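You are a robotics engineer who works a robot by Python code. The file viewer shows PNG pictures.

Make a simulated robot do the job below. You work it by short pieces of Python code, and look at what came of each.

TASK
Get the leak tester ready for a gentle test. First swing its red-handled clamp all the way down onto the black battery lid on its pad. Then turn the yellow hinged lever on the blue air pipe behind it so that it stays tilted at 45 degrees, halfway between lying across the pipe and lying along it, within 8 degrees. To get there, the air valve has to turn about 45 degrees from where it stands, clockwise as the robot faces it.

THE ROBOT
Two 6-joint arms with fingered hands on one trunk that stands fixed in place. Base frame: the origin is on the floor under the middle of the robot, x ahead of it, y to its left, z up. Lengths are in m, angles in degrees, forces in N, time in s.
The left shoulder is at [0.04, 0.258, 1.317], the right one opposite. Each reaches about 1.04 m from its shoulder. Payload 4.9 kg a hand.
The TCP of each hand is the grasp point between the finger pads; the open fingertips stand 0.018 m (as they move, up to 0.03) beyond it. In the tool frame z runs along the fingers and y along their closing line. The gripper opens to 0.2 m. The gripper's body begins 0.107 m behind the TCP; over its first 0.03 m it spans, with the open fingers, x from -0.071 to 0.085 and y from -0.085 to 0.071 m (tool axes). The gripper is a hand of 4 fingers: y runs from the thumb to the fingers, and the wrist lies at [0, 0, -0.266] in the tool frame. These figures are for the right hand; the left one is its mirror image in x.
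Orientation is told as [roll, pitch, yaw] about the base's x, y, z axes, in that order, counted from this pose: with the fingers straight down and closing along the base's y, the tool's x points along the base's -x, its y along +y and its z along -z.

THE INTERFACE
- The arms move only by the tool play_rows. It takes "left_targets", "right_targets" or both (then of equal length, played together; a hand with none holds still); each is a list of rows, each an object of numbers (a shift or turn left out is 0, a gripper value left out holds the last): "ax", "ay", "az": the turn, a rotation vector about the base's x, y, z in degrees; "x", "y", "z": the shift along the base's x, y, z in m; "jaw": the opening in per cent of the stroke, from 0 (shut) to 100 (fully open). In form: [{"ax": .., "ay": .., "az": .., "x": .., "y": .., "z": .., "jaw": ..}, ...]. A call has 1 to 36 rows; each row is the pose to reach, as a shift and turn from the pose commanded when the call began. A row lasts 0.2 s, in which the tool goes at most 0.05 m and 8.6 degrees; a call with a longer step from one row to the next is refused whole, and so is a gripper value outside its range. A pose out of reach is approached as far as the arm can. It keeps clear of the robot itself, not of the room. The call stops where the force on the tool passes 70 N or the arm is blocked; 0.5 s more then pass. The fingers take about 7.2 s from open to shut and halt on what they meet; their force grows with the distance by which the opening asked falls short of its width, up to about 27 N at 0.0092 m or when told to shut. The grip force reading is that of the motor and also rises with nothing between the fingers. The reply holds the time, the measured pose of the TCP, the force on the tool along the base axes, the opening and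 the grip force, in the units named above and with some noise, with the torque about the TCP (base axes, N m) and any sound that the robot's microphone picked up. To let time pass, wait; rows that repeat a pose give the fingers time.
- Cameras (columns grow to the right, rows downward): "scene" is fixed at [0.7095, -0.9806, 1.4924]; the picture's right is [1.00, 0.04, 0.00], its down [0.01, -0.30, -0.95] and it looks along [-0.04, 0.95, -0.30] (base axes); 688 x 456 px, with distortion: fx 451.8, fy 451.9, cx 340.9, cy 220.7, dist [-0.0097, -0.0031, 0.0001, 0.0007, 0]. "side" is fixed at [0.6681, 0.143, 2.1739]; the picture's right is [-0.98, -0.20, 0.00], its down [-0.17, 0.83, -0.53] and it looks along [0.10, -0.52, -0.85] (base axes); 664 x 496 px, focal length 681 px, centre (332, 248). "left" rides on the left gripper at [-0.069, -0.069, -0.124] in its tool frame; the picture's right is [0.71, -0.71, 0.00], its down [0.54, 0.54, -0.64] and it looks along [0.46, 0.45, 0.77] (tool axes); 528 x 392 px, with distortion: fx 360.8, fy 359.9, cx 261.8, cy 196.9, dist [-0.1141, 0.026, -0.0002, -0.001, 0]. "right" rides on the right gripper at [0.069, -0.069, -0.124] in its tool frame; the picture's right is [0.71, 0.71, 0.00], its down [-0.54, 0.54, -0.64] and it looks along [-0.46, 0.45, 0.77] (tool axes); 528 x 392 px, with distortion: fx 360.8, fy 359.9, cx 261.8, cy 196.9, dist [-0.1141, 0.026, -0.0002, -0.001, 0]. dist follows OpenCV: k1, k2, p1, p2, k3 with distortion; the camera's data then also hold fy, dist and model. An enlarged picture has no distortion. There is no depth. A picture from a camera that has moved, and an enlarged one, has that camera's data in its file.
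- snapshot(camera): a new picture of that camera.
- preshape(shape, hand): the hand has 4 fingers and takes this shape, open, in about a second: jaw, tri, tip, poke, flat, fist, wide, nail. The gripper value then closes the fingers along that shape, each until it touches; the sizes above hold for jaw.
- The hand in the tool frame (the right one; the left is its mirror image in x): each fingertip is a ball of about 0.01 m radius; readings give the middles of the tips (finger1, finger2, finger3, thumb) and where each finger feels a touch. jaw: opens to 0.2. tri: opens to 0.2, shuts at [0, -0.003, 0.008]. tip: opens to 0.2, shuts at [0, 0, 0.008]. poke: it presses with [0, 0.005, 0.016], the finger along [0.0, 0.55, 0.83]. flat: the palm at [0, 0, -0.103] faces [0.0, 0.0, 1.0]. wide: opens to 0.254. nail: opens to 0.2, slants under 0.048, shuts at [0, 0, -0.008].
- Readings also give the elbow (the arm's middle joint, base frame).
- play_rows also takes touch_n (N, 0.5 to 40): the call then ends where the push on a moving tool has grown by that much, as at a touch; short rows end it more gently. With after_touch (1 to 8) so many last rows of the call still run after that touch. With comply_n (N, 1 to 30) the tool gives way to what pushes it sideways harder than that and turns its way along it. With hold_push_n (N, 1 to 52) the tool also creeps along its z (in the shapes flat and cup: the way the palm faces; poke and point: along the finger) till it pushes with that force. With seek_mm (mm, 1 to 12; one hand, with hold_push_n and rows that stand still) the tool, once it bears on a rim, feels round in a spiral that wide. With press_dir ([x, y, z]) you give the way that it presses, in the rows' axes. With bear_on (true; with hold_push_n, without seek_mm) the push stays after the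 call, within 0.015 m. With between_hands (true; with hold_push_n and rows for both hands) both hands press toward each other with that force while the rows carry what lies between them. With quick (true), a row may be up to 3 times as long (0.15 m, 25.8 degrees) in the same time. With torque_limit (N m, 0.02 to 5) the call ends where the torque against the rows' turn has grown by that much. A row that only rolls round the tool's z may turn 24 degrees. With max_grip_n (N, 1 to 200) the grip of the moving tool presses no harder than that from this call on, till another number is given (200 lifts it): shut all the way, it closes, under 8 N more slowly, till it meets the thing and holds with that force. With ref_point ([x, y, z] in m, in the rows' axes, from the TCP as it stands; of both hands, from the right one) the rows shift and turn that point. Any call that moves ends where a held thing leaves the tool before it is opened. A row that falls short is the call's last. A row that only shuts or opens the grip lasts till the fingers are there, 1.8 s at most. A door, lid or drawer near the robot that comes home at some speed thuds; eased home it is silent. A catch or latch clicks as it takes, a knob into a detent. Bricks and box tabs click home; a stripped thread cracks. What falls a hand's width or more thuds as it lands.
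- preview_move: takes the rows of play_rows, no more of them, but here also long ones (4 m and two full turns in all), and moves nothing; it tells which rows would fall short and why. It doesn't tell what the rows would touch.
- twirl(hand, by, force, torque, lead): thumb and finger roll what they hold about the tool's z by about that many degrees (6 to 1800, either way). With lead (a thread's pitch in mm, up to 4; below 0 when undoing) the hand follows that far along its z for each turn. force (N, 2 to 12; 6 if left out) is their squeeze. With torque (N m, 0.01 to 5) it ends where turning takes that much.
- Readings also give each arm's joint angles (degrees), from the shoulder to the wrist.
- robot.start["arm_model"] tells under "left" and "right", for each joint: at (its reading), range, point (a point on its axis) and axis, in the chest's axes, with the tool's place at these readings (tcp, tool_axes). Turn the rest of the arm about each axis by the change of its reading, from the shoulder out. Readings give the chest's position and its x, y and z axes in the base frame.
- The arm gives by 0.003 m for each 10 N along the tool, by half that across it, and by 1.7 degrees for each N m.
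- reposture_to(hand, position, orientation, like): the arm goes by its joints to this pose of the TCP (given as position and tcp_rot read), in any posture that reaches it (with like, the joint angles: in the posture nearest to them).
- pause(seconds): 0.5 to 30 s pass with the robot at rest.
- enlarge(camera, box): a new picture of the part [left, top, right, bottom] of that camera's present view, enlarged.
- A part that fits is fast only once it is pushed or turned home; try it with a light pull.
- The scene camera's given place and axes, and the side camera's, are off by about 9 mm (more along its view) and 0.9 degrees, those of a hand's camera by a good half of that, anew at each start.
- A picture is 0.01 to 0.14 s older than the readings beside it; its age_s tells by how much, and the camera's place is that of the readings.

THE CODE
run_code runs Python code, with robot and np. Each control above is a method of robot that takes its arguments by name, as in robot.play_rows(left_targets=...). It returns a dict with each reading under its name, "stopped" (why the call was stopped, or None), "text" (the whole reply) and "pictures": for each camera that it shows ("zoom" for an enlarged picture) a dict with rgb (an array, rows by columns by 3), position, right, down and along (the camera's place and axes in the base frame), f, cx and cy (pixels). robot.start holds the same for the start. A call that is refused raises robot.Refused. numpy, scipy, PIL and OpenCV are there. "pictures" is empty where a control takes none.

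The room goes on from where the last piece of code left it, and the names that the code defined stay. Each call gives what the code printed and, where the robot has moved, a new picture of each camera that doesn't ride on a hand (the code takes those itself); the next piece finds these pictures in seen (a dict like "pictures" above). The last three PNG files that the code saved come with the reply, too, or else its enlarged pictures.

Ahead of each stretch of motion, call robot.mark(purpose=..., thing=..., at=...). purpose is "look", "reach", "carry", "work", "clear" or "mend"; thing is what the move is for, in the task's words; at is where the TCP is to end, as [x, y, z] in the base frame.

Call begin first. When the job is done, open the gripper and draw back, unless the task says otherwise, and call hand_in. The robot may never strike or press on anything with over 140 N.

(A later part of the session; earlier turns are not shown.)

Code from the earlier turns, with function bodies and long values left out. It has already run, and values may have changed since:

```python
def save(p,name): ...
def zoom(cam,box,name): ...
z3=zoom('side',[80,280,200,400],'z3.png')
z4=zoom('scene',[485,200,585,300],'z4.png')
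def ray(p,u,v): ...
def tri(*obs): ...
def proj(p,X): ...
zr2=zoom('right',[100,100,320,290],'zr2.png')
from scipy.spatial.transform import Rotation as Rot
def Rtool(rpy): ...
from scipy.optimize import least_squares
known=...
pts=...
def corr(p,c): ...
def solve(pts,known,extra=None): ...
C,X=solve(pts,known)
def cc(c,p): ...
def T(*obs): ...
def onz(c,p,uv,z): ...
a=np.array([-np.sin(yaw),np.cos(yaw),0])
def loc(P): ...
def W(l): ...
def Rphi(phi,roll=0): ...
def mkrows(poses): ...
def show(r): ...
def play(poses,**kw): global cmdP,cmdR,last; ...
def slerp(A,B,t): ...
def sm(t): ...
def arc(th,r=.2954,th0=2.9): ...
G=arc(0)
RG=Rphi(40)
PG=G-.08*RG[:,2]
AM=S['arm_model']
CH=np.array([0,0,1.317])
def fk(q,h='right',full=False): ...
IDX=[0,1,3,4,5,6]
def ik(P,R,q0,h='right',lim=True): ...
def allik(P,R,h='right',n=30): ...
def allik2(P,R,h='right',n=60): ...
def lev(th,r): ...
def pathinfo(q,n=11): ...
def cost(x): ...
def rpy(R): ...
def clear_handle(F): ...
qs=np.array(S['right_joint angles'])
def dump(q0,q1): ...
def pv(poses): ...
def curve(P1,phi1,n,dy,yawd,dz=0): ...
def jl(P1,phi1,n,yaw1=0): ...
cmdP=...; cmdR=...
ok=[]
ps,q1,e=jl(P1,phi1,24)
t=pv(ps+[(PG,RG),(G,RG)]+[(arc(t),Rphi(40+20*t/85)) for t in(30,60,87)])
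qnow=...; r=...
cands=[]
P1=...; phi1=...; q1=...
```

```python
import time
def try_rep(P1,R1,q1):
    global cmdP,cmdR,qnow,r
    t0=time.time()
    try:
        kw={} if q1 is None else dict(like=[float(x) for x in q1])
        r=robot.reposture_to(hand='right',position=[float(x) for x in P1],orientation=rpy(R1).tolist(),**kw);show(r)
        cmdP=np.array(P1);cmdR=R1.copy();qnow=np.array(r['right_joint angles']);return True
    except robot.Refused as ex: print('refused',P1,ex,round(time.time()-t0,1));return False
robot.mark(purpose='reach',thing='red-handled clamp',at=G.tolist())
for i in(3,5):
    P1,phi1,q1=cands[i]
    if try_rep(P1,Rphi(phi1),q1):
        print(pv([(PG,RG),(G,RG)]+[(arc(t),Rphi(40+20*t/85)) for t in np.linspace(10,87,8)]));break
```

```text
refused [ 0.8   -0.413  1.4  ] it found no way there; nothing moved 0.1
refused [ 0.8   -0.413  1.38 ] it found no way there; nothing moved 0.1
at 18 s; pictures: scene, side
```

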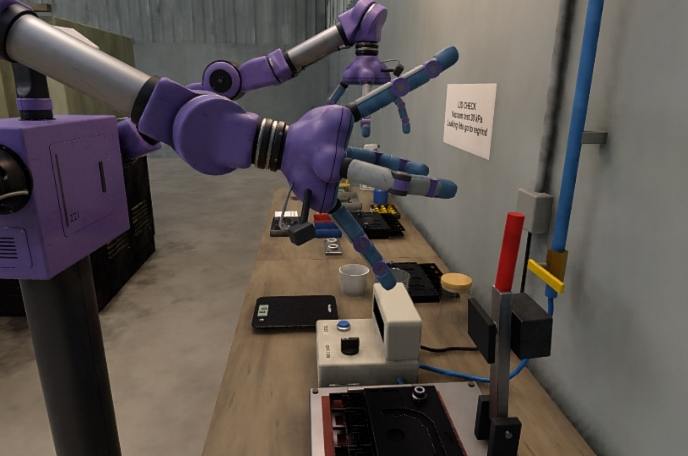

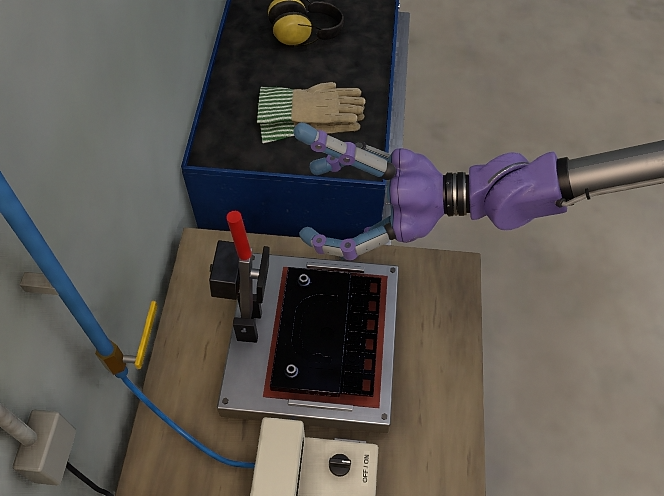

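```python
robot.mark(purpose='reach',thing='red-handled clamp',at=G.tolist())
done=False
trials=[([.80,-.413,1.38],25,0,False),([.80,-.413,1.38],25,180,True),([.80,-.40,1.42],15,0,True),([.80,-.413,1.46],25,0,True),([.80,-.413,1.46],25,90,True),
([.77,-.39,1.44],25,0,True),([.78,-.42,1.33],35,0,True),([.80,-.42,1.52],20,0,True),([.74,-.36,1.42],25,0,True)]
for P1,phi1,roll,lk in trials:
    R1=Rphi(phi1,roll);q1,e=ik(np.array(P1),R1,[60,25,0,90,60,-100,-60+roll]);P,F,dev,L,A,sink=pathinfo(q1,21)
    print(P1,phi1,roll,q1.round(0),round(e,4),'dev',round(dev,3),'sink',round(sink,3))
    if e>1e-3 or q1[1]>31: continue
    if try_rep(P1,R1,q1 if lk else None): done=True;break
```

```text
[0.8, -0.413, 1.38] 25 0 [  57.   28.    0.   93.   66. -102.  -60.] 0.0 dev 0.197 sink 0.053
refused [0.8, -0.413, 1.38] it found no way there; nothing moved 0.1
[0.8, -0.413, 1.38] 25 180 [  57.   28.    0.   93.   66. -102.  120.] 0.0 dev 0.197 sink 0.053
refused [0.8, -0.413, 1.38] it found no way there; nothing moved 0.1
[0.8, -0.4, 1.42] 15 0 [ 55.  29.   0.  97.  61. -90. -63.] 0.0001 dev 0.176 sink 0.027
refused [0.8, -0.4, 1.42] it found no way there; nothing moved 0.1
[0.8, -0.413, 1.46] 25 0 [  69.   25.    0.   86.   67. -110.  -59.] 0.0001 dev 0.227 sink 0.004
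refused [0.8, -0.413, 1.46] it found no way there; nothing moved 0.1
[0.8, -0.413, 1.46] 25 90 [  69.   25.    0.   86.   67. -110.   31.] 0.0001 dev 0.227 sink 0.004
refused [0.8, -0.413, 1.46] it found no way there; nothing moved 0.1
[0.77, -0.39, 1.44] 25 0 [  63.   26.    0.   95.   69. -114.  -53.] 0.0001 dev 0.186 sink 0.029
refused [0.77, -0.39, 1.44] it found no way there; nothing moved 0.1
[0.78, -0.42, 1.33] 35 0 [  56.   29.    0.   93.   72. -114.  -55.] 0.0001 dev 0.188 sink 0.044
refused [0.78, -0.42, 1.33] it found no way there; nothing moved 0.1
[0.8, -0.42, 1.52] 20 0 [  74.   25.    0.   83.   65. -107.  -61.] 0.0 dev 0.242 sink 0.0
refused [0.8, -0.42, 1.52] it found no way there; nothing moved 0.1
[0.74, -0.36, 1.42] 25 0 [  58.   25.    0.  104.   71. -118.  -47.] 0.0 dev 0.162 sink 0.06
refused [0.74, -0.36, 1.42] it found no way there; nothing moved 0.1
at 18 s; pictures: scene, side
```

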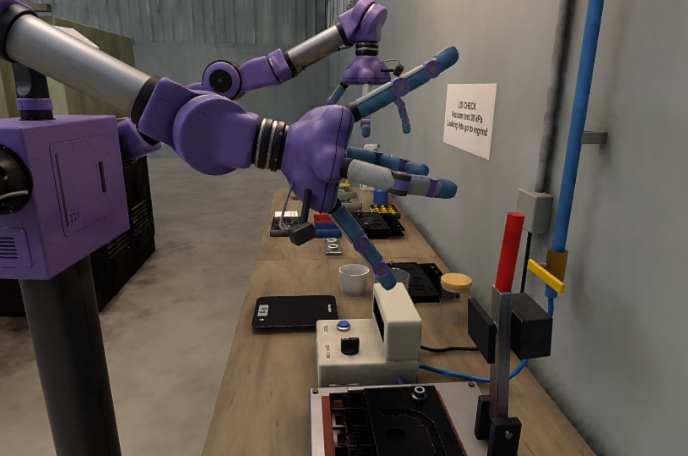

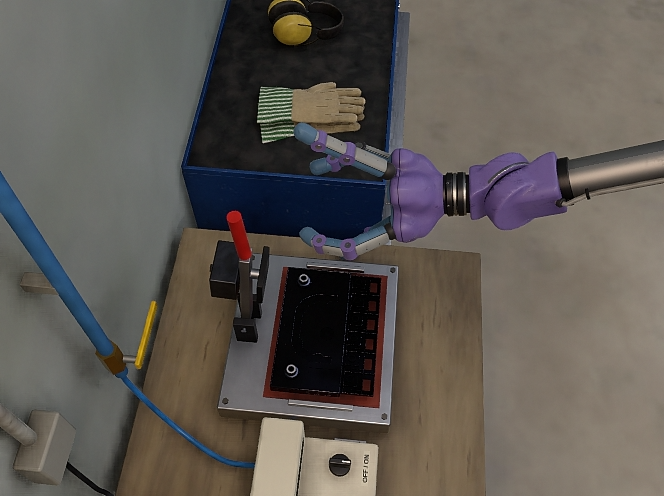

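```python
m=AM['right'];A0=np.array(m['axis'])[IDX];A0/=np.linalg.norm(A0,axis=1)[:,None];P0=np.array(m['point'])[IDX];AT=np.radians(np.array(m['at'])[IDX]);RGE=np.radians(np.array(m['range'])[IDX])
TCP0=np.array(m['tcp']);TA=np.array(m['tool_axes']).T;U_,_,V_=np.linalg.svd(TA);TA=U_@V_
KK=np.array([[[0,-k[2],k[1]],[k[2],0,-k[0]],[-k[1],k[0],0]] for k in A0]);KK2=KK@KK
def fkb(Q):
    n=len(Q);R=np.tile(np.eye(3),(n,1,1));t=np.zeros((n,3));Ps=[];AX=[]
    for i in range(6):
        Ps.append(R@P0[i]+t+CH);AX.append(R@A0[i]);d=Q[:,i]-AT[i]
        Ri=np.eye(3)+np.sin(d)[:,None,None]*KK[i]+(1-np.cos(d))[:,None,None]*KK2[i]
        t=t+np.einsum('nij,nj->ni',R,P0[i]-Ri@P0[i]);R=R@Ri
    return R@TCP0+t+CH,R@TA,np.stack(Ps,1),np.stack(AX,1)
import itertools
qhome=np.radians(qs[IDX]);qmid=RGE.mean(1)
PAR=list(itertools.product((.003,.01,.03,.08),(.15,.4,1.),(('none',0),('home',.002),('home',.02),('mid',.002),('mid',.02))))
LAM=np.array([p[0] for p in PAR]);WO=np.array([p[1] for p in PAR]);KB=np.array([p[2][1] for p in PAR]);QB=np.array([qhome if p[2][0]=='home' else qmid for p in PAR])
def sim(q0,poses,sub=4,its=5):
    Q=np.tile(np.radians(np.array(q0)[IDX]),(len(PAR),1));pp,pR=fk(q0)
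    for ps in poses:
        rv=Rot.from_matrix(ps[1]@pR.T).as_rotvec()
        for s in np.linspace(0,1,sub+1)[1:]:
            P=pp+(ps[0]-pp)*s;R=Rot.from_rotvec(rv*s).as_matrix()@pR
            for it in range(its):
                p,r_,Ps,AX=fkb(Q);E=R@r_.transpose(0,2,1)
                w=.5*np.stack([E[:,2,1]-E[:,1,2],E[:,0,2]-E[:,2,0],E[:,1,0]-E[:,0,1]],1)
                e=np.concatenate([P-p,WO[:,None]*w],1)
                J=np.concatenate([np.cross(AX,p[:,None]-Ps),WO[:,None,None]*AX],2).transpose(0,2,1)
                z=KB[:,None]*(QB-Q)
                M=J@J.transpose(0,2,1)+(LAM**2)[:,None,None]*np.eye(6)
                dq=z+np.einsum('nji,nj->ni',J,np.linalg.solve(M,(e-np.einsum('nij,nj->ni',J,z))[...,None])[...,0])
                dq*=np.minimum(1,.15/np.abs(dq).max(1))[:,None]
                Q=np.clip(Q+dq,RGE[:,0],RGE[:,1])
        pp,pR=ps[0],ps[1]
    return np.degrees(Q)
def summ(Q): return ''.join(('A' if q[4]<0 else 'B') if q[1]<90 else ('u' if q[4]<0 else '.') for q in Q)
qb=np.array([-14.5,125.9,0,110.8,132.9,37.1,-120.1])
for sub,its in((1,30),(2,10),(4,5),(10,3),(2,40)):
    print(sub,its,summ(sim(qb,ps,sub,its)))
```

```text
1 30 .A.AA.AAAA.AAAA.AuA..A.AA.AAAA.ABA..AuAu.AuAu..BAu.uBAu.uBAu
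2 10 .AA.A..A.A..A.A.AuA..A.AA.A.AA.AuA..AuAu.AuAu..BAu..uAu.uuAu
4 5 ....A....A....A.AuA..A.A..A.A..AuA..AuAu.AuAu..BAu..uAu.uuAu
10 3 ....A....A....A.AuA..A.A..A.A..ABA..AuAu.AuAu..BAu.uBAu.uBAu
2 40 .AB.A.AA.A.AA.A.ABA..ABA..ABAA..BA...BA..ABA..uB.u.uB.u.uBAu
at 18 s; pictures: none, as the robot has not moved
```

```python
from scipy.interpolate import PchipInterpolator
def q7(x): q=np.zeros(7);q[IDX]=x;return q
qg,e=ik(np.array([.81,-.412,1.38]),Rphi(25),[60,25,0,90,60,-100,-60])
def jpath(wps,ns):
    s=np.r_[0,np.cumsum(ns)];f=PchipInterpolator(s,np.array(wps));Qr=f(np.arange(1,s[-1]+1))
    p,R,_,_=fkb(np.radians(Qr));return [(p[i],R[i]) for i in range(len(p))],Qr
def plen(poses):
    P=np.array([cmdP]+[p[0] for p in poses]);Rs=Rot.from_matrix([cmdR]+[p[1] for p in poses]);d=np.linalg.norm(np.diff(P,axis=0),axis=1);an=np.degrees((Rs[1:]*Rs[:-1].inv()).magnitude())
    return d.sum().round(3),an.sum().round(0),d.max().round(3),an.max().round(1)
def nullv(x):
    p,r_,Ps,AX=fkb(np.radians(np.array([x],float)));J=np.concatenate([np.cross(AX,p[:,None]-Ps),.3*AX],2)[0].T
    v=np.linalg.svd(J)[2][-1];return (v/-v[1]).round(2)
for x in([10,90,105,160,-30,-172],[10,90,105,130,-30,-172],[10,90,105,100,-30,-172],[10,90,105,130,-50,-172],[10,90,105,160,-50,-172],[10,90,105,70,-40,-172],[20,90,100,130,-30,-172]):
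    p,R=fk(q7(x));print(x,p.round(2),R[:,2].round(2),R[:,1].round(2),nullv(x))
```

```text
[10, 90, 105, 160, -30, -172] [ 0.67 -0.4   1.37] [ 0.79  0.61 -0.07] [-0.55  0.66 -0.51] [ 0.71 -1.   -0.   -2.37 -0.51  2.05]
[10, 90, 105, 130, -30, -172] [ 0.69 -0.44  1.33] [ 0.86  0.46 -0.22] [-0.41  0.36 -0.84] [ 0.71 -1.   -0.   -1.58 -0.93  1.4 ]
[10, 90, 105, 100, -30, -172] [ 0.71 -0.49  1.32] [ 0.93  0.25 -0.28] [-0.27 -0.07 -0.96] [ 0.71 -1.   -0.   -0.57 -1.1   0.38]
[10, 90, 105, 130, -50, -172] [ 0.65 -0.43  1.26] [ 0.72  0.49 -0.49] [-0.59  0.07 -0.81] [ 0.71 -1.   -0.   -0.95 -1.    0.91]
[10, 90, 105, 160, -50, -172] [ 0.62 -0.36  1.32] [ 0.62  0.74 -0.27] [-0.71  0.37 -0.61] [ 0.71 -1.   -0.   -1.46 -0.61  1.34]
[10, 90, 105, 70, -40, -172] [ 0.71 -0.58  1.3 ] [ 0.94 -0.06 -0.33] [-0.3  -0.58 -0.75] [ 0.71 -1.   -0.    0.17 -0.96 -0.58]
[20, 90, 100, 130, -30, -172] [ 0.69 -0.49  1.45] [ 0.92  0.39 -0.06] [-0.22  0.4  -0.89] [ 0.78 -1.   -0.   -1.64 -0.93  1.4 ]
at 18 s; pictures: none, as the robot has not moved
```

```python
def design(j5,j2end=68,j6fold=-25):
    def mk(x):
        return [qnow[IDX],[x[0],128,x[1],j5,5,x[2]],[x[3],90,x[4],j5,j6fold,x[5]],[x[6],j2end,x[7],j5,x[8],x[9]],[x[10],45,x[11],x[12],x[13],x[14]],qg[IDX]]
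    ns=[5,7,4,6,6]
    def c(x):
        ps_,Qr=jpath(mk(x),ns);P=np.array([cmdP]+[p[0] for p in ps_]);Rs=Rot.from_matrix([cmdR]+[p[1] for p in ps_])
        return np.r_[np.diff(P,axis=0).ravel(),.15*(Rs[1:]*Rs[:-1].inv()).as_rotvec().ravel(),.0002*np.diff(Qr,axis=0).ravel(),.01*max(0,x[8]-j6fold)]
    s=least_squares(c,[-14,102,-122,10,104,-125,22,104,-34,-125,40,100,110,-60,-90])
    return mk(s.x),ns
for j5 in(163,164.5,167):
    wp,ns=design(j5);ps2,Qr=jpath(wp,ns)
    print(j5,np.round(wp).tolist(),plen(ps2))
    for sub,its in((1,30),(2,10),(4,5),(10,3),(2,40)):
        print('  ',sub,its,summ(sim(qnow,ps2,sub,its)))
    print('  ',pv(ps2+[(PG,RG),(G,RG)]+[(arc(t),Rphi(40+20*t/85)) for t in(30,60,87)]))
for (p,R),x in zip(ps2,Qr): print(p.round(3),R[:,2].round(2),R[:,1].round(2),x.round(0))
print(clear_handle(ps2))
```

```text
163 [[-20.0, 146.0, 99.0, 136.0, 18.0, -92.0], [-7.0, 128.0, 106.0, 163.0, 5.0, -129.0], [8.0, 90.0, 101.0, 163.0, -25.0, -143.0], [14.0, 68.0, 97.0, 163.0, -29.0, -156.0], [40.0, 45.0, 90.0, 97.0, -57.0, -96.0], [58.0, 27.0, 91.0, 64.0, -101.0, -62.0]] (np.float64(0.279), np.float64(100.0), np.float64(0.02), np.float64(6.0))
   1 30 AAAAAAAAAAAAAAAAABAAAAAAAAAAAAAABABAABABAABAAAABABAABABAABAB
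   2 10 AAAAAAAAAAAAAAAAABAAAAAAAAAAAAAABABAABAAAABAAAABABAABABAABAB
   4 5 AAAAAAAAAAAAAAAAABAAAAAAAAAAAAAABABAABAAAABAAAABABAABABAABAB
   10 3 AAAAAAAAAAAAAAAAABAAAABAAAAAAAAABABAABABAABAAAABABAABABAABAB
   2 40 AAAAAAAAAAAAAAAAABABAABAAAAAAAAABABAABABAABABABBABAABABAABAB
   every row is in reach
164.5 [[-20.0, 146.0, 99.0, 136.0, 18.0, -92.0], [-7.0, 128.0, 106.0, 164.0, 5.0, -131.0], [7.0, 90.0, 101.0, 164.0, -25.0, -144.0], [14.0, 68.0, 97.0, 164.0, -29.0, -158.0], [40.0, 45.0, 90.0, 97.0, -57.0, -97.0], [58.0, 27.0, 91.0, 64.0, -101.0, -62.0]] (np.float64(0.281), np.float64(101.0), np.float64(0.02), np.float64(6.0))
   1 30 AAAAAAAAAAAAAAAAABAAAAAAAAAAAAAABABAABABAABAAAABABAABABAABAB
   2 10 AAAAAAAAAAAAAAAAABAAAAAAAAAAAAAABABAABAAAABAAAABABAABABAABAB
   4 5 AAAAAAAAAAAAAAAAABAAAAAAAAAAAAAABABAABAAAABAAAABABAABABAABAB
   10 3 AAAAAAAAAAAAAAAAABAAAABAAAAAAAAABABAABABAABAAAABABAABABAABAB
   2 40 AAAAAAAAAAAAAAAAABABAABAAAAAAAAABABAABABAABABABBABAABABAABAB
   every row is in reach
167 [[-20.0, 146.0, 99.0, 136.0, 18.0, -92.0], [-7.0, 128.0, 106.0, 167.0, 5.0, -133.0], [7.0, 90.0, 101.0, 167.0, -25.0, -147.0], [13.0, 68.0, 97.0, 167.0, -28.0, -161.0], [40.0, 45.0, 90.0, 97.0, -56.0, -98.0], [58.0, 27.0, 91.0, 64.0, -101.0, -62.0]] (np.float64(0.284), np.float64(103.0), np.float64(0.02), np.float64(6.0))
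   1 30 AAAAAAAAAAAAAAAAABAAAAAAAAAAAAAABABAABABAABAAAABABAABABAABAB
   2 10 AAAAAAAAAAAAAAAAABAAAAAAAAAAAAAABABAABAAAABAAAABABAABABAABAB
   4 5 AAAAAAAAAAAAAAAAABAAAAAAAAAAAAAABABAABAAAABAAAABABAABABAABAB
   10 3 AAAAAAAAAAAAAAAAABAAAABAAAAAAAAABABAABABAABAAAABABAABABAABAB
   2 40 AAAAAAAAAAAAAAAAABABAABAAAAAAAAABABAABABAABABABBABAABABAABAB
   every row is in reach
[ 0.785 -0.429  1.378] [ 0.97  0.09 -0.22] [-0.1   1.   -0.01] [ -17.  143.  102.  145.   16. -103.]
[ 0.771 -0.436  1.375] [ 0.97  0.09 -0.24] [-0.09  1.   -0.01] [ -15.  140.  104.  153.   14. -113.]
[ 0.757 -0.439  1.373] [ 0.96  0.11 -0.25] [-0.11  0.99  0.  ] [ -12.  136.  105.  160.   11. -121.]
[ 0.746 -0.439  1.373] [ 0.96  0.14 -0.25] [-0.14  0.99  0.01] [ -10.  132.  106.  165.    8. -128.]
[ 0.736 -0.441  1.377] [ 0.95  0.18 -0.24] [-0.18  0.98  0.01] [  -7.  128.  106.  167.    5. -133.]
[ 0.728 -0.443  1.38 ] [ 0.95  0.22 -0.23] [-0.23  0.97  0.01] [  -5.  123.  106.  167.    1. -136.]
[ 0.72  -0.446  1.381] [ 0.94  0.28 -0.21] [-0.28  0.96  0.01] [  -3.  118.  106.  167.   -4. -138.]
[ 0.712 -0.448  1.379] [ 0.92  0.34 -0.19] [-0.34  0.94  0.03] [  -1.  113.  105.  167.   -9. -140.]
[ 0.705 -0.45   1.375] [ 0.9   0.39 -0.16] [-0.39  0.92  0.04] [   1.  107.  104.  167.  -14. -141.]
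[ 0.699 -0.451  1.371] [ 0.89  0.45 -0.13] [-0.44  0.9   0.06] [   3.  101.  103.  167.  -19. -143.]
[ 0.696 -0.453  1.367] [ 0.87  0.49 -0.08] [-0.48  0.87  0.08] [   5.   96.  102.  167.  -23. -145.]
[ 0.695 -0.455  1.365] [ 0.86  0.51 -0.02] [-0.51  0.86  0.09] [   7.   90.  101.  167.  -25. -147.]
[ 0.697 -0.457  1.361] [0.85 0.52 0.05] [-0.52  0.85  0.09] [   9.   84.  100.  167.  -26. -151.]
[ 0.701 -0.458  1.354] [0.85 0.52 0.12] [-0.53  0.84  0.08] [  10.   79.   99.  167.  -27. -155.]
[ 0.706 -0.457  1.348] [0.84 0.52 0.18] [-0.54  0.84  0.07] [  11.   73.   98.  167.  -27. -159.]
[ 0.709 -0.454  1.349] [0.82 0.51 0.25] [-0.55  0.83  0.09] [  13.   68.   97.  167.  -28. -161.]
[ 0.714 -0.448  1.356] [0.8  0.52 0.28] [-0.57  0.82  0.11] [  16.   64.   96.  163.  -31. -157.]
[ 0.722 -0.438  1.361] [0.79 0.54 0.27] [-0.59  0.81  0.1 ] [  20.   59.   94.  152.  -34. -148.]
[ 0.737 -0.429  1.362] [0.8  0.56 0.22] [-0.58  0.81  0.08] [  25.   56.   93.  138.  -39. -135.]
[ 0.756 -0.426  1.362] [0.83 0.54 0.13] [-0.55  0.83  0.08] [  31.   52.   91.  122.  -44. -121.]
[ 0.777 -0.428  1.362] [0.87 0.5  0.04] [-0.5   0.86  0.08] [  36.   48.   90.  108.  -50. -108.]
[ 0.792 -0.425  1.366] [ 0.89  0.45 -0.02] [-0.45  0.89  0.09] [ 40.  45.  90.  97. -56. -98.]
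[ 0.802 -0.417  1.371] [ 0.9   0.42 -0.08] [-0.41  0.91  0.1 ] [ 43.  42.  90.  90. -62. -90.]
[ 0.81  -0.412  1.374] [ 0.92  0.37 -0.15] [-0.36  0.93  0.1 ] [ 47.  39.  90.  83. -69. -83.]
[ 0.816 -0.41   1.376] [ 0.93  0.31 -0.21] [-0.3   0.95  0.09] [ 50.  35.  90.  77. -76. -77.]
[ 0.818 -0.41   1.378] [ 0.93  0.25 -0.28] [-0.24  0.97  0.07] [ 53.  33.  90.  72. -84. -71.]
[ 0.816 -0.411  1.379] [ 0.92  0.17 -0.35] [-0.17  0.98  0.04] [ 55.  30.  91.  67. -92. -66.]
[ 0.81  -0.412  1.38 ] [ 0.9   0.1  -0.42] [-0.12  0.99 -0.  ] [  58.   27.   91.   64. -101.  -62.]
0.10617766566771776
at 18 s; pictures: scene, side
```

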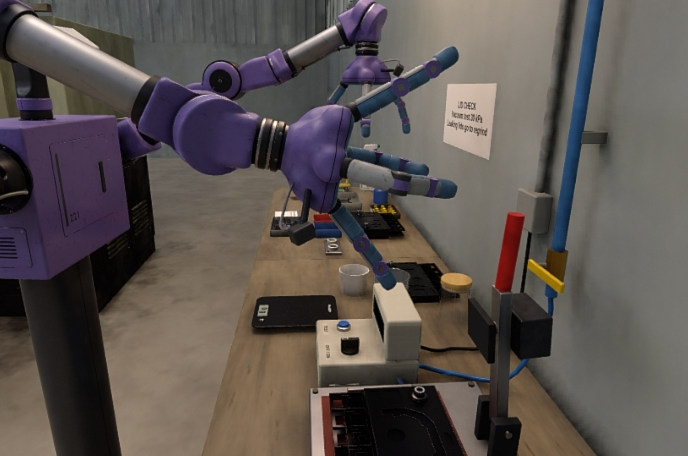

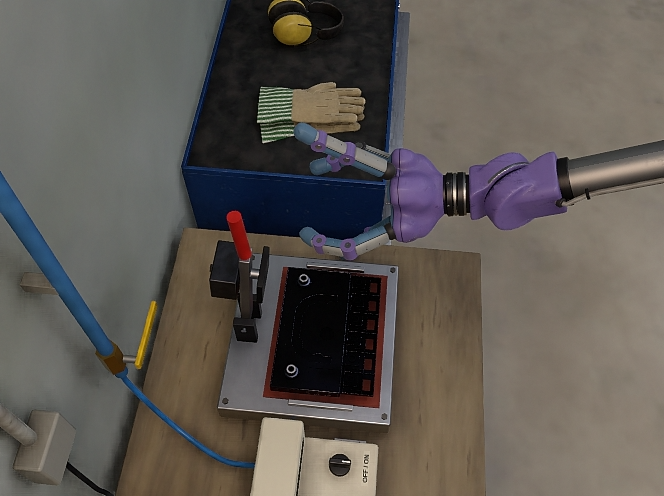

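```python
wp,ns=design(164.5);ps2,Qr=jpath(wp,ns)
robot.mark(purpose='mend',thing='red-handled clamp',at=ps2[17][0].tolist())
r=play([(p,R) for p,R in ps2[:18]]);qnow=np.array(r['right_joint angles']);print(Qr[17].round(1))
print(pv(ps2[18:]+[(PG,RG),(G,RG)]+[(arc(t),Rphi(40+20*t/85)) for t in(30,60,87)]))
```

```text
t: 21.6
right_position: [0.7236, -0.4382, 1.3624]
right_tcp_rot: [160.1, -74.0, -124.9]
right_force: [-0.6, 0.1, 0.7]
right_ft_torque: [0.02, -0.01, -0.01]
right_width: 0.1002
right_grip_force: 0.0
right_shape: tip
right_fingertips: [[0.1433, 0.0006, -0.0118], [-0.0005, 0.0595, 0.0069], [-0.1466, 0.0006, -0.0142], [-0.0001, -0.0603, 0.0083]]
right_joint angles: [21.1, 59.4, 0.0, 93.9, 149.8, -35.1, -145.3]
right_elbow: [0.1397, -0.5786, 1.1511]
right joints allow a turn about the tool's z of: [310.0, -20.0]
[  20.9   59.5   94.   150.3  -34.9 -145.5]
every row is in reach
at 22 s; pictures: scene, side
```

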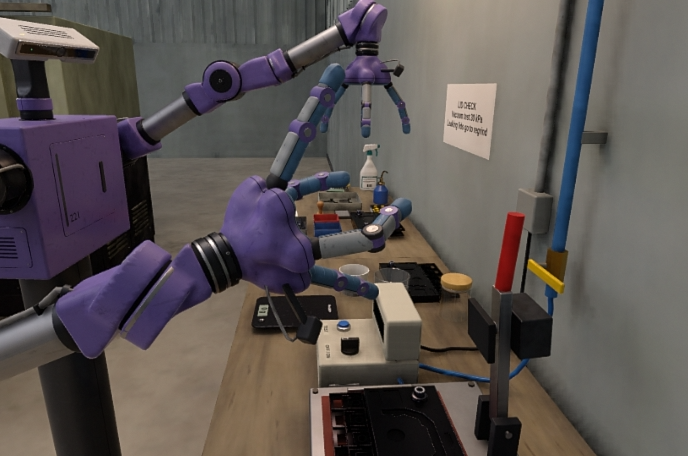

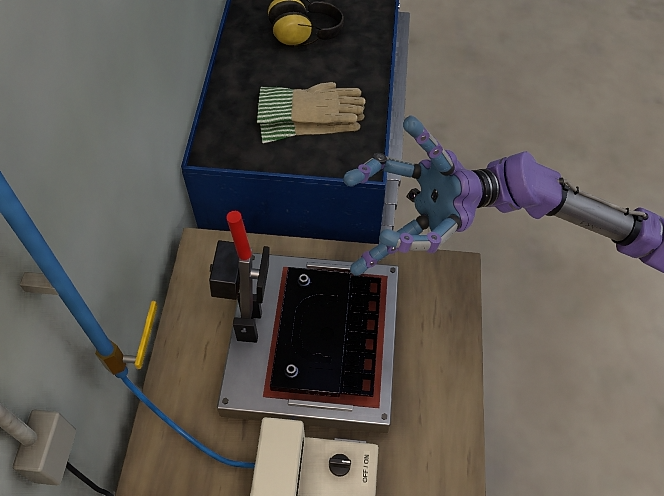

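```python
def bez(pts_,t):
    P=[np.array(p,float) for p in pts_]
    while len(P)>1:P=[P[i]*(1-t)+P[i+1]*t for i in range(len(P)-1)]
    return P[0]
PG2=G-.04*RG[:,2]
n=15
path=[(bez([cmdP,cmdP+[.07,.015,.015],PG2-.05*RG[:,2],PG2],sm(s)*.5+s*.5),slerp(cmdR,RG,.5*sm(s/.9)+.5*s/.9),50-20*s) for s in np.linspace(0,1,n+1)[1:]]
print(plen(path),pv(path),summ(sim(qnow,path)))
robot.mark(purpose='reach',thing='red-handled clamp',at=G.tolist())
r=play(path);qnow=np.array(r['right_joint angles'])
pr2=robot.snapshot(camera='right')['pictures']['right'];save(pr2,'r2.png')
za=zoom('scene',[450,165,570,275],'za.png');zb=zoom('side',[190,160,300,270],'zb.png')
```

```text
(np.float64(0.182), np.float64(61.0), np.float64(0.015), np.float64(5.6)) every row is in reach AAAAAAAAAAAAAAAAAAAAAAAAAAAAAAAAAAAAAAAAAAAAAAAAAAAAAAAAAAAA
t: 25.1
right_position: [0.8927, -0.4036, 1.3318]
right_tcp_rot: [-0.3, -50.0, 6.8]
right_force: [0.7, -0.1, 0.7]
right_ft_torque: [0.01, 0.02, 0.03]
right_width: 0.0575
right_grip_force: 0.1
right_shape: tip
right_fingertips: [[0.1433, 0.0006, -0.0118], [-0.0002, 0.0324, 0.0065], [-0.1424, -0.0003, -0.0111], [0.0, -0.0373, 0.0063]]
right_joint angles: [73.1, 16.5, 0.0, 61.4, 53.0, -104.4, -69.8]
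right_elbow: [0.3911, -0.3617, 1.246]
right joints allow a turn about the tool's z of: [240.0, -100.0]
za.png (452, 688, 3) {'position': array([ 0.7095, -0.9806,  1.4924]), 'right': array([0.9991, 0.0428, 0.    ]), 'down': array([ 0.013 , -0.304 , -0.9526]), 'along': array([-0.0408,  0.9517, -0.3042]), 'f': 1854.1, 'cx': -350.9, 'cy': 228.8, 'age_s': 0.073}
zb.png (496, 664, 3) {'position': array([0.6681, 0.143 , 2.1739]), 'right': array([-0.9807, -0.1956,  0.    ]), 'down': array([-0.1661,  0.8324, -0.5287]), 'along': array([ 0.1034, -0.5185, -0.8488]), 'f': 3072.4, 'cx': 724.3, 'cy': 396.8, 'age_s': 0.062}
at 25 s; pictures: scene, side, r2.png, za.png, zb.png
```

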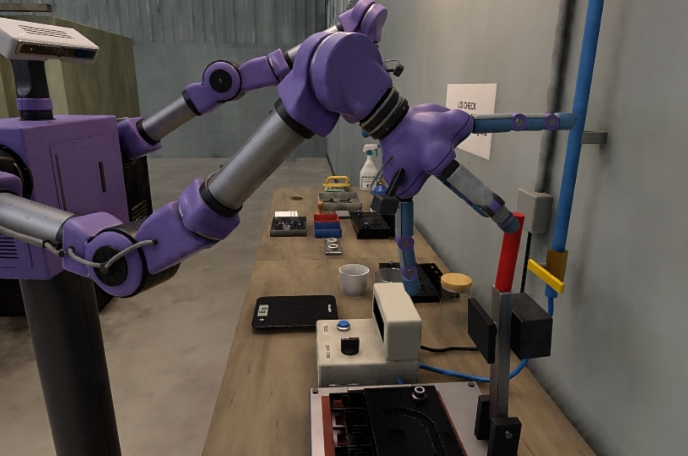

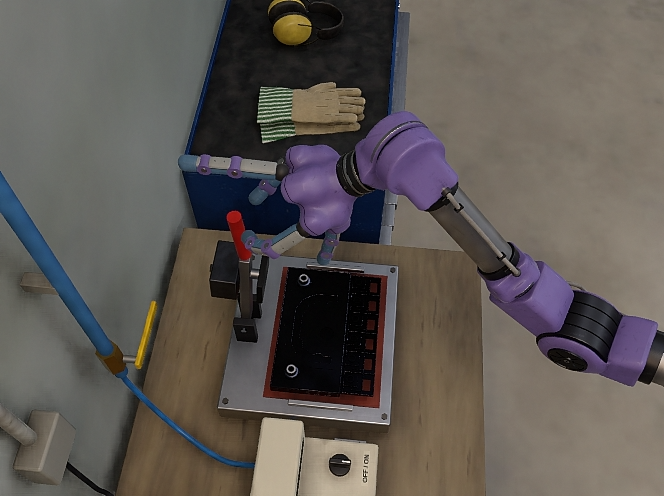

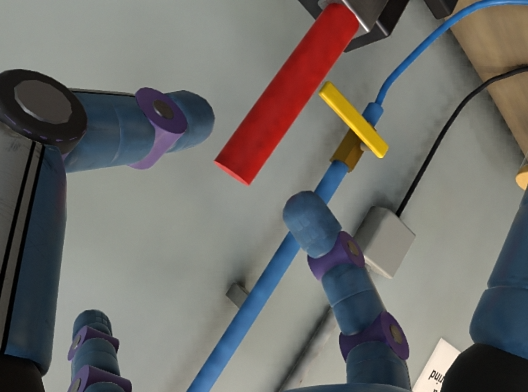

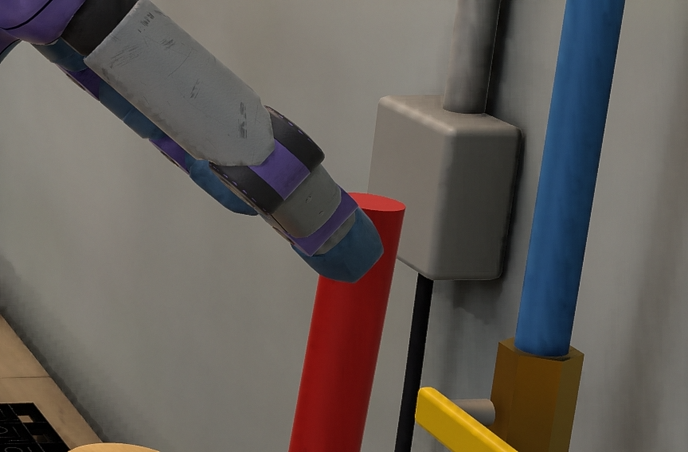

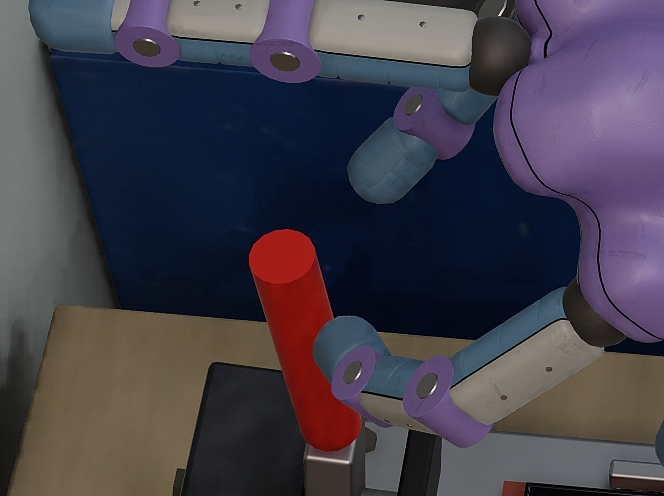

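```python
for n_ in('redtop','redbot','ltip','lroot'): print(n_,proj(cc('right',pr2),X[n_]).round(1))
Rn=Rtool(r['right_tcp_rot']);tw=np.array(r['right_position'])+np.array(r['right_fingertips'])@Rn.T
for t in tw: print(t.round(4),proj(cc('right',pr2),t).round(1),proj(cc('scene',za),t).round(1),proj(cc('side',zb),t).round(1))
zr3=zoom('right',[295,65,415,185],'zr3.png');zr4=zoom('right',[190,0,390,200],'zr4.png')
```

```text
redtop [234.9 180.7]
redbot [344.3  25.2]
ltip [324.7  93. ]
lroot [384.2 155.8]
[ 0.7922 -0.4149  1.2296] [649.2 -82.9] [-61.2 502.1] [685.2 446.3]
[ 0.8941 -0.3708  1.3277] [307.8 217.8] [246.6 185.2] [350.4 347.1]
[ 0.9752 -0.394   1.448 ] [ 97.  329.3] [ 580.1 -172.9] [71.9 16.9]
[ 0.9018 -0.4401  1.3279] [195.1 129.5] [336.3 246.2] [383.9 174.8]
zr3.png (393, 528, 3) {'position': array([ 0.7636, -0.4881,  1.3562]), 'right': array([-0.5339,  0.648 , -0.5431]), 'down': array([-0.2087,  0.5214,  0.8274]), 'along': array([ 0.8193,  0.5552, -0.1432]), 'f': 1131.3, 'cx': -37.7, 'cy': 430.2, 'age_s': 0.034}
zr4.png (393, 528, 3) {'position': array([ 0.7636, -0.4881,  1.3562]), 'right': array([-0.5339,  0.648 , -0.5431]), 'down': array([-0.2087,  0.5214,  0.8274]), 'along': array([ 0.8193,  0.5552, -0.1432]), 'f': 673.2, 'cx': 207.6, 'cy': 386.8, 'age_s': 0.034}
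at 25 s; pictures: zr3.png, zr4.png
```

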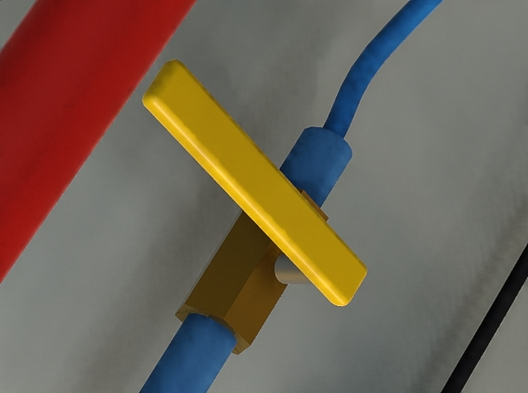

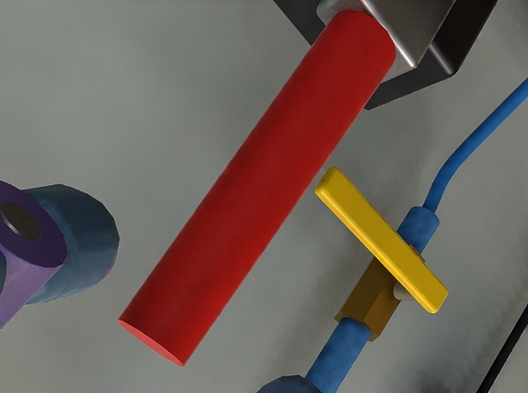

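```python
known+= [('side',zb,(348,350),tw[1]),('side',zb,(383,170),tw[3]),('scene',za,(347,246),tw[3]),('right',pr2,(306,214),tw[1]),('right',pr2,(93,327),tw[2])]
pts['redtop'].append(('right',zr4,(152,343)))
pts['redbot'].append(('right',zr4,(366,39)))
pts['ltip'].append(('right',zr3,(161,85)))
pts['lroot'].append(('right',zr3,(350,287)))
pts['stem']=[('scene',z4,(394,295)),('side',z3,(266,326))]
C,X=solve(pts,known)
print(loc(X['redtop']),loc(X['redbot']),loc((X['pinL']+X['pinR'])/2),loc(X['ltip']),loc(X['lroot']),loc(X['stem']))
```

```text
cost 13.857617500469566 [ 0.4  0.6  1.   2.1  1.3 -0.9  0.2 -0.4  1.1  0.2  0.1 -1.4  0.6  1.1
  0.6  0.8 -0.9  1.1 -0.  -0.4 -0.3 -0.1 -0.1 -0.5 -0.1  0.4 -0.  -0.2
  0.2  0.5 -0.3 -0.9 -0.2 -0.2 -0.4  0.7 -1.3 -0.4 -0.3 -0.7  0.5  0.7
  0.2  0.2  0.4  0.1  0.1  0.1  0.4 -0.2  0.3 -0.6  0.3 -0.1 -0.3  0.2
 -0.  -0.2  0.4 -0.5  0.2 -0.1 -0.  -0.4 -0.2  0.2 -0.1 -0.1 -0.1 -0.
 -0.1  0.2 -0.2  0.2 -0.1 -0.2  0.5  0.5  0.7  0.1  0.   0.2  0.   0.4
  0.1  0.  -0.3  0.1  0.1  0.1  0.4  0.2  0.3 -0.3 -0.  -0.2  0.1  0.3
  0.1  0.1 -0.5  0.2 -1.1 -0.1  0.5  0.4 -0.2  0.1 -0.3 -0.2  0.1  0.1
 -0.1  0.2]
scene [0.0022 0.0031 0.0078] [ 1.13  0.74 -0.5 ]
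side [ 0.001  -0.0018  0.0085] [ 0.11  0.06 -0.77]
right [0.0016 0.0029 0.0025] [ 0.23 -0.28  0.34]
bFL [ 0.9386 -0.2416  0.9551]
bNL [ 0.6474 -0.2752  0.955 ]
bNR [ 0.6825 -0.5817  0.9552]
post1 [ 0.83   -0.3141  0.9929]
post2 [ 0.8516 -0.5034  0.993 ]
pinR [ 0.9402 -0.4348  1.0109]
pinL [ 0.9328 -0.3603  1.011 ]
redtop [ 0.9233 -0.4006  1.3297]
redbot [ 0.9178 -0.4008  1.2235]
ltip [ 1.0457 -0.3038  1.1826]
lroot [ 1.0354 -0.1949  1.1807]
stem [ 1.0608 -0.203   1.1814]
[-0.0152 -0.0019  0.3195] [-0.0207 -0.0015  0.2133] [-0.0017 -0.0004  0.0007] [0.1176 0.0801 0.1723] [0.12   0.1894 0.1705] [0.1443 0.1785 0.1711]
at 25 s; pictures: none, as the robot has not moved
```

```python
H=(X['pinL']+X['pinR'])/2-.001*a
def gp(th): return arc(th,r=.2904,th0=2.95)
def gpose(th,phi): R=Rphi(phi);return gp(th)-.0065*R[:,2],R
G,RG=gpose(0,40);print(G)
robot.mark(purpose='reach',thing='red-handled clamp',at=G.tolist())
path=[(cmdP+(G-cmdP)*s,RG,j) for s,j in((.25,28),(.55,26),(.8,24),(.95,22),(1,20))]+[(G,RG,0)]
r=play(path,max_grip_n=20)
pr3=robot.snapshot(camera='right')['pictures']['right'];save(pr3,'r3.png')
za=zoom('scene',[460,185,580,295],'za.png');zb=zoom('side',[180,170,290,280],'zb.png')
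```

```text
[ 0.91681633 -0.40083813  1.30514971]
t: 28.1
right_position: [0.9174, -0.4001, 1.3048]
right_tcp_rot: [-0.3, -50.0, 6.9]
right_force: [1.9, 1.7, -0.7]
right_ft_torque: [0.02, -0.01, -0.02]
right_width: 0.0169
right_grip_force: 19.6
right_shape: tip
right_fingertips: [[0.1327, 0.0, -0.0038], [-0.0004, 0.019, 0.0084], [-0.1338, 0.0005, -0.0035], [-0.0002, -0.0163, 0.0067]]
right_touch: [-, [0.0008, 0.0119, 0.0075], -, [0.0011, -0.0092, 0.0061]]
right_joint angles: [73.7, 15.4, 0.0, 55.4, 49.0, -97.3, -74.5]
right_elbow: [0.3968, -0.3555, 1.2453]
right joints allow a turn about the tool's z of: [240.0, -90.0]
za.png (452, 688, 3) {'position': array([ 0.7095, -0.9806,  1.4924]), 'right': array([0.9991, 0.0428, 0.    ]), 'down': array([ 0.013 , -0.304 , -0.9526]), 'along': array([-0.0408,  0.9517, -0.3042]), 'f': 1852.7, 'cx': -391.5, 'cy': 146.7, 'age_s': 0.064}
zb.png (496, 664, 3) {'position': array([0.6681, 0.143 , 2.1739]), 'right': array([-0.9807, -0.1956,  0.    ]), 'down': array([-0.1661,  0.8324, -0.5287]), 'along': array([ 0.1034, -0.5185, -0.8488]), 'f': 3072.4, 'cx': 769.4, 'cy': 351.7, 'age_s': 0.053}
at 28 s; pictures: scene, side, r3.png, za.png, zb.png
```

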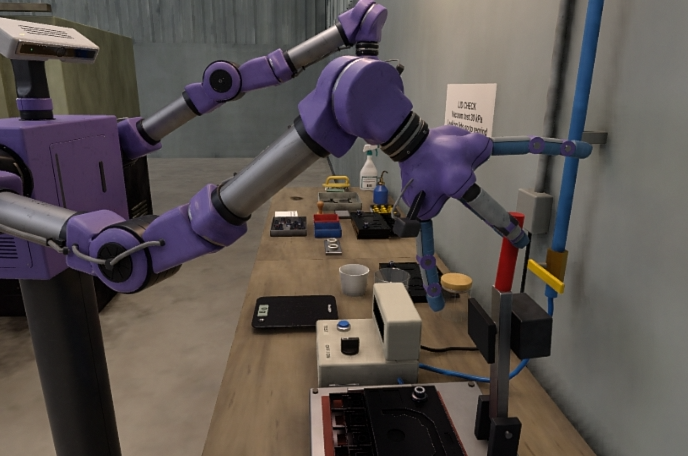

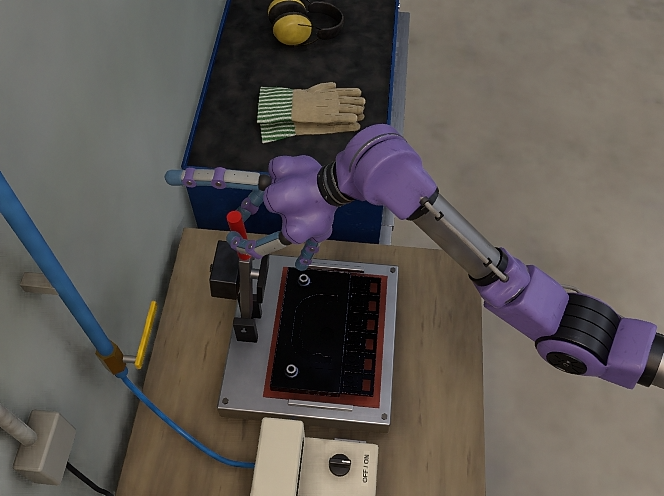

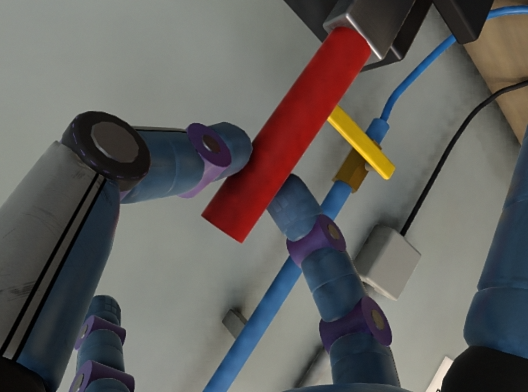

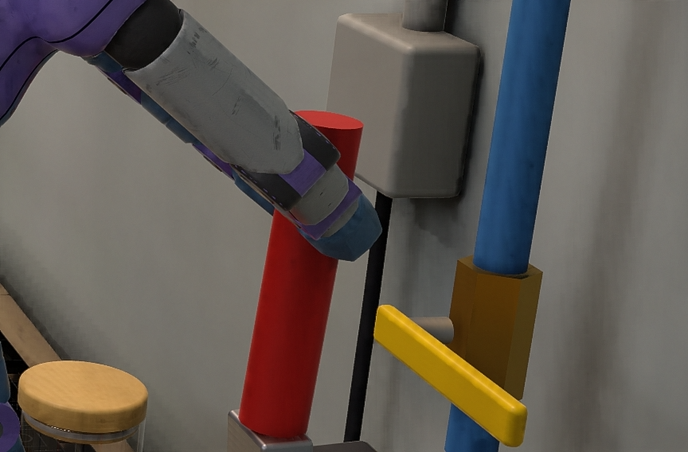

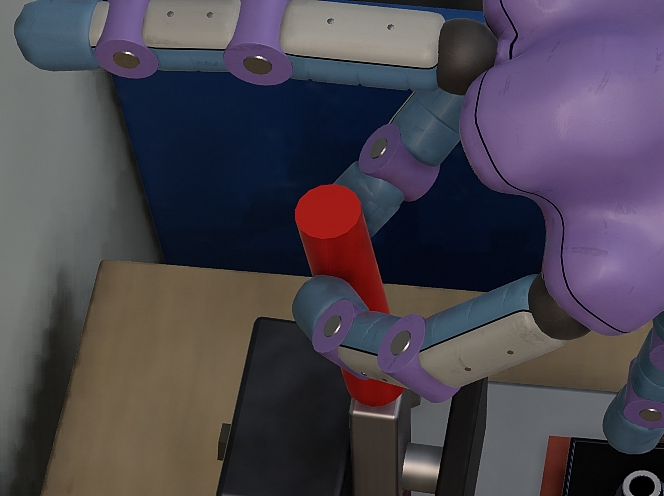

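```python
def phi_of(th): return 40+16*th/85
robot.mark(purpose='work',thing='red-handled clamp',at=gpose(85,56)[0].tolist())
r=play([gpose(t,phi_of(t)) for t in(1,3,6,10,14,18,22,26,29,31)])
pr4=robot.snapshot(camera='right')['pictures']['right'];save(pr4,'r4.png')
```

```text
t: 30.7
right_position: [0.7703, -0.417, 1.257]
right_tcp_rot: [-0.3, -44.3, 6.9]
right_force: [-2.7, 2.6, 0.6]
right_ft_torque: [0.04, -0.03, 0.01]
right_width: 0.0168
right_grip_force: 20.6
right_shape: tip
right_fingertips: [[0.116, -0.0001, 0.0059], [0.0014, 0.0177, 0.0082], [-0.1149, -0.0004, 0.0067], [-0.0004, -0.0146, 0.0074]]
right_touch: [-, [0.0027, 0.0119, 0.0069], -, [0.0021, -0.0081, 0.0052]]
right_joint angles: [53.0, 26.7, 0.0, 90.6, 74.4, -123.6, -50.9]
right_elbow: [0.3283, -0.4264, 1.1424]
right joints allow a turn about the tool's z of: [220.0, -120.0]
at 31 s; pictures: scene, side, r4.png
```

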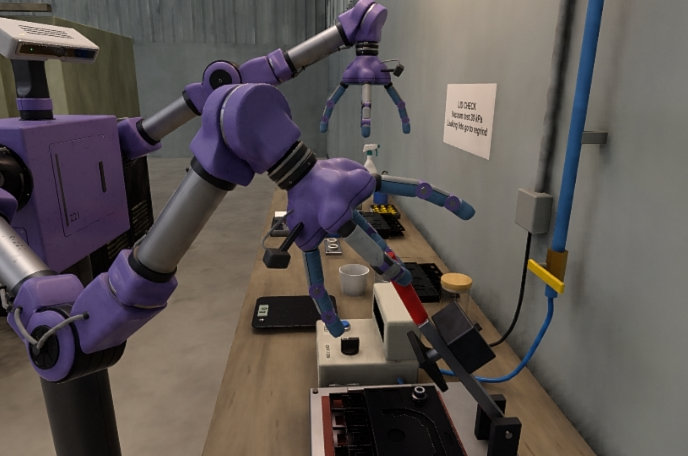

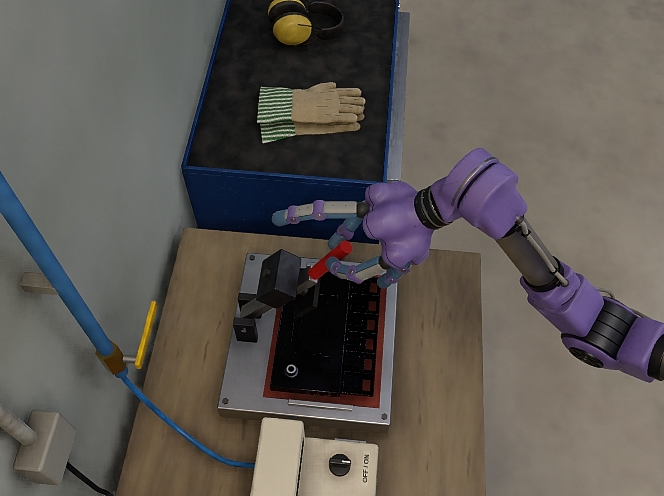

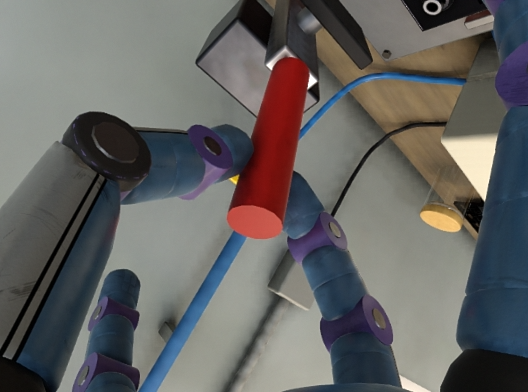

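```python
top=onz('right',zr2,(79,41),.951);o,d=ray(cc('right',zr2),93,14);tt=((top-o)[:2]@d[:2])/(d[:2]@d[:2]);print('table z',(o+tt*d).round(3),top)
def phi_of(th): return 45.8+(50-45.8)*(th-31)/54
if (o+tt*d)[2]<.928:
    robot.mark(purpose='work',thing='red-handled clamp',at=gpose(85,50)[0].tolist())
    r=play([gpose(t,phi_of(t)) for t in(33,36,40,44,48,52,56,60,64,68,71.5,74.5,77,79)])
    pr4=robot.snapshot(camera='right')['pictures']['right'];save(pr4,'r4.png')
    za=zoom('scene',[240,320,530,456],'za.png')
```

```text
table z [ 0.675 -0.598  0.903] [ 0.676  -0.5959  0.951 ]
t: 32.2
right_position: [0.7093, -0.426, 1.1997]
right_tcp_rot: [-0.1, -42.9, 6.6]
right_force: [-0.8, -0.6, -0.2]
right_ft_torque: [0.03, 0.04, 0.02]
right_width: 0.0126
right_grip_force: 0.0
right_shape: tip
right_fingertips: [[0.1198, 0.0002, 0.0048], [0.0003, 0.007, 0.0029], [-0.1201, -0.0006, 0.0043], [0.0, -0.008, 0.0049]]
right_joint angles: [39.3, 36.7, 0.0, 103.5, 81.8, -119.4, -45.6]
right_elbow: [0.2534, -0.4788, 1.1065]
right joints allow a turn about the tool's z of: [210.0, -120.0]
stopped in row 6 (right hand): the held thing left the tool; the commanded pose is now the measured one
za.png (452, 688, 3) {'position': array([ 0.7095, -0.9806,  1.4924]), 'right': array([0.9991, 0.0428, 0.    ]), 'down': array([ 0.013 , -0.304 , -0.9526]), 'along': array([-0.0408,  0.9517, -0.3042]), 'f': 1067.4, 'cx': 239.5, 'cy': -115.8, 'age_s': 0.095}
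at 32 s; pictures: scene, side, r4.png, za.png
```

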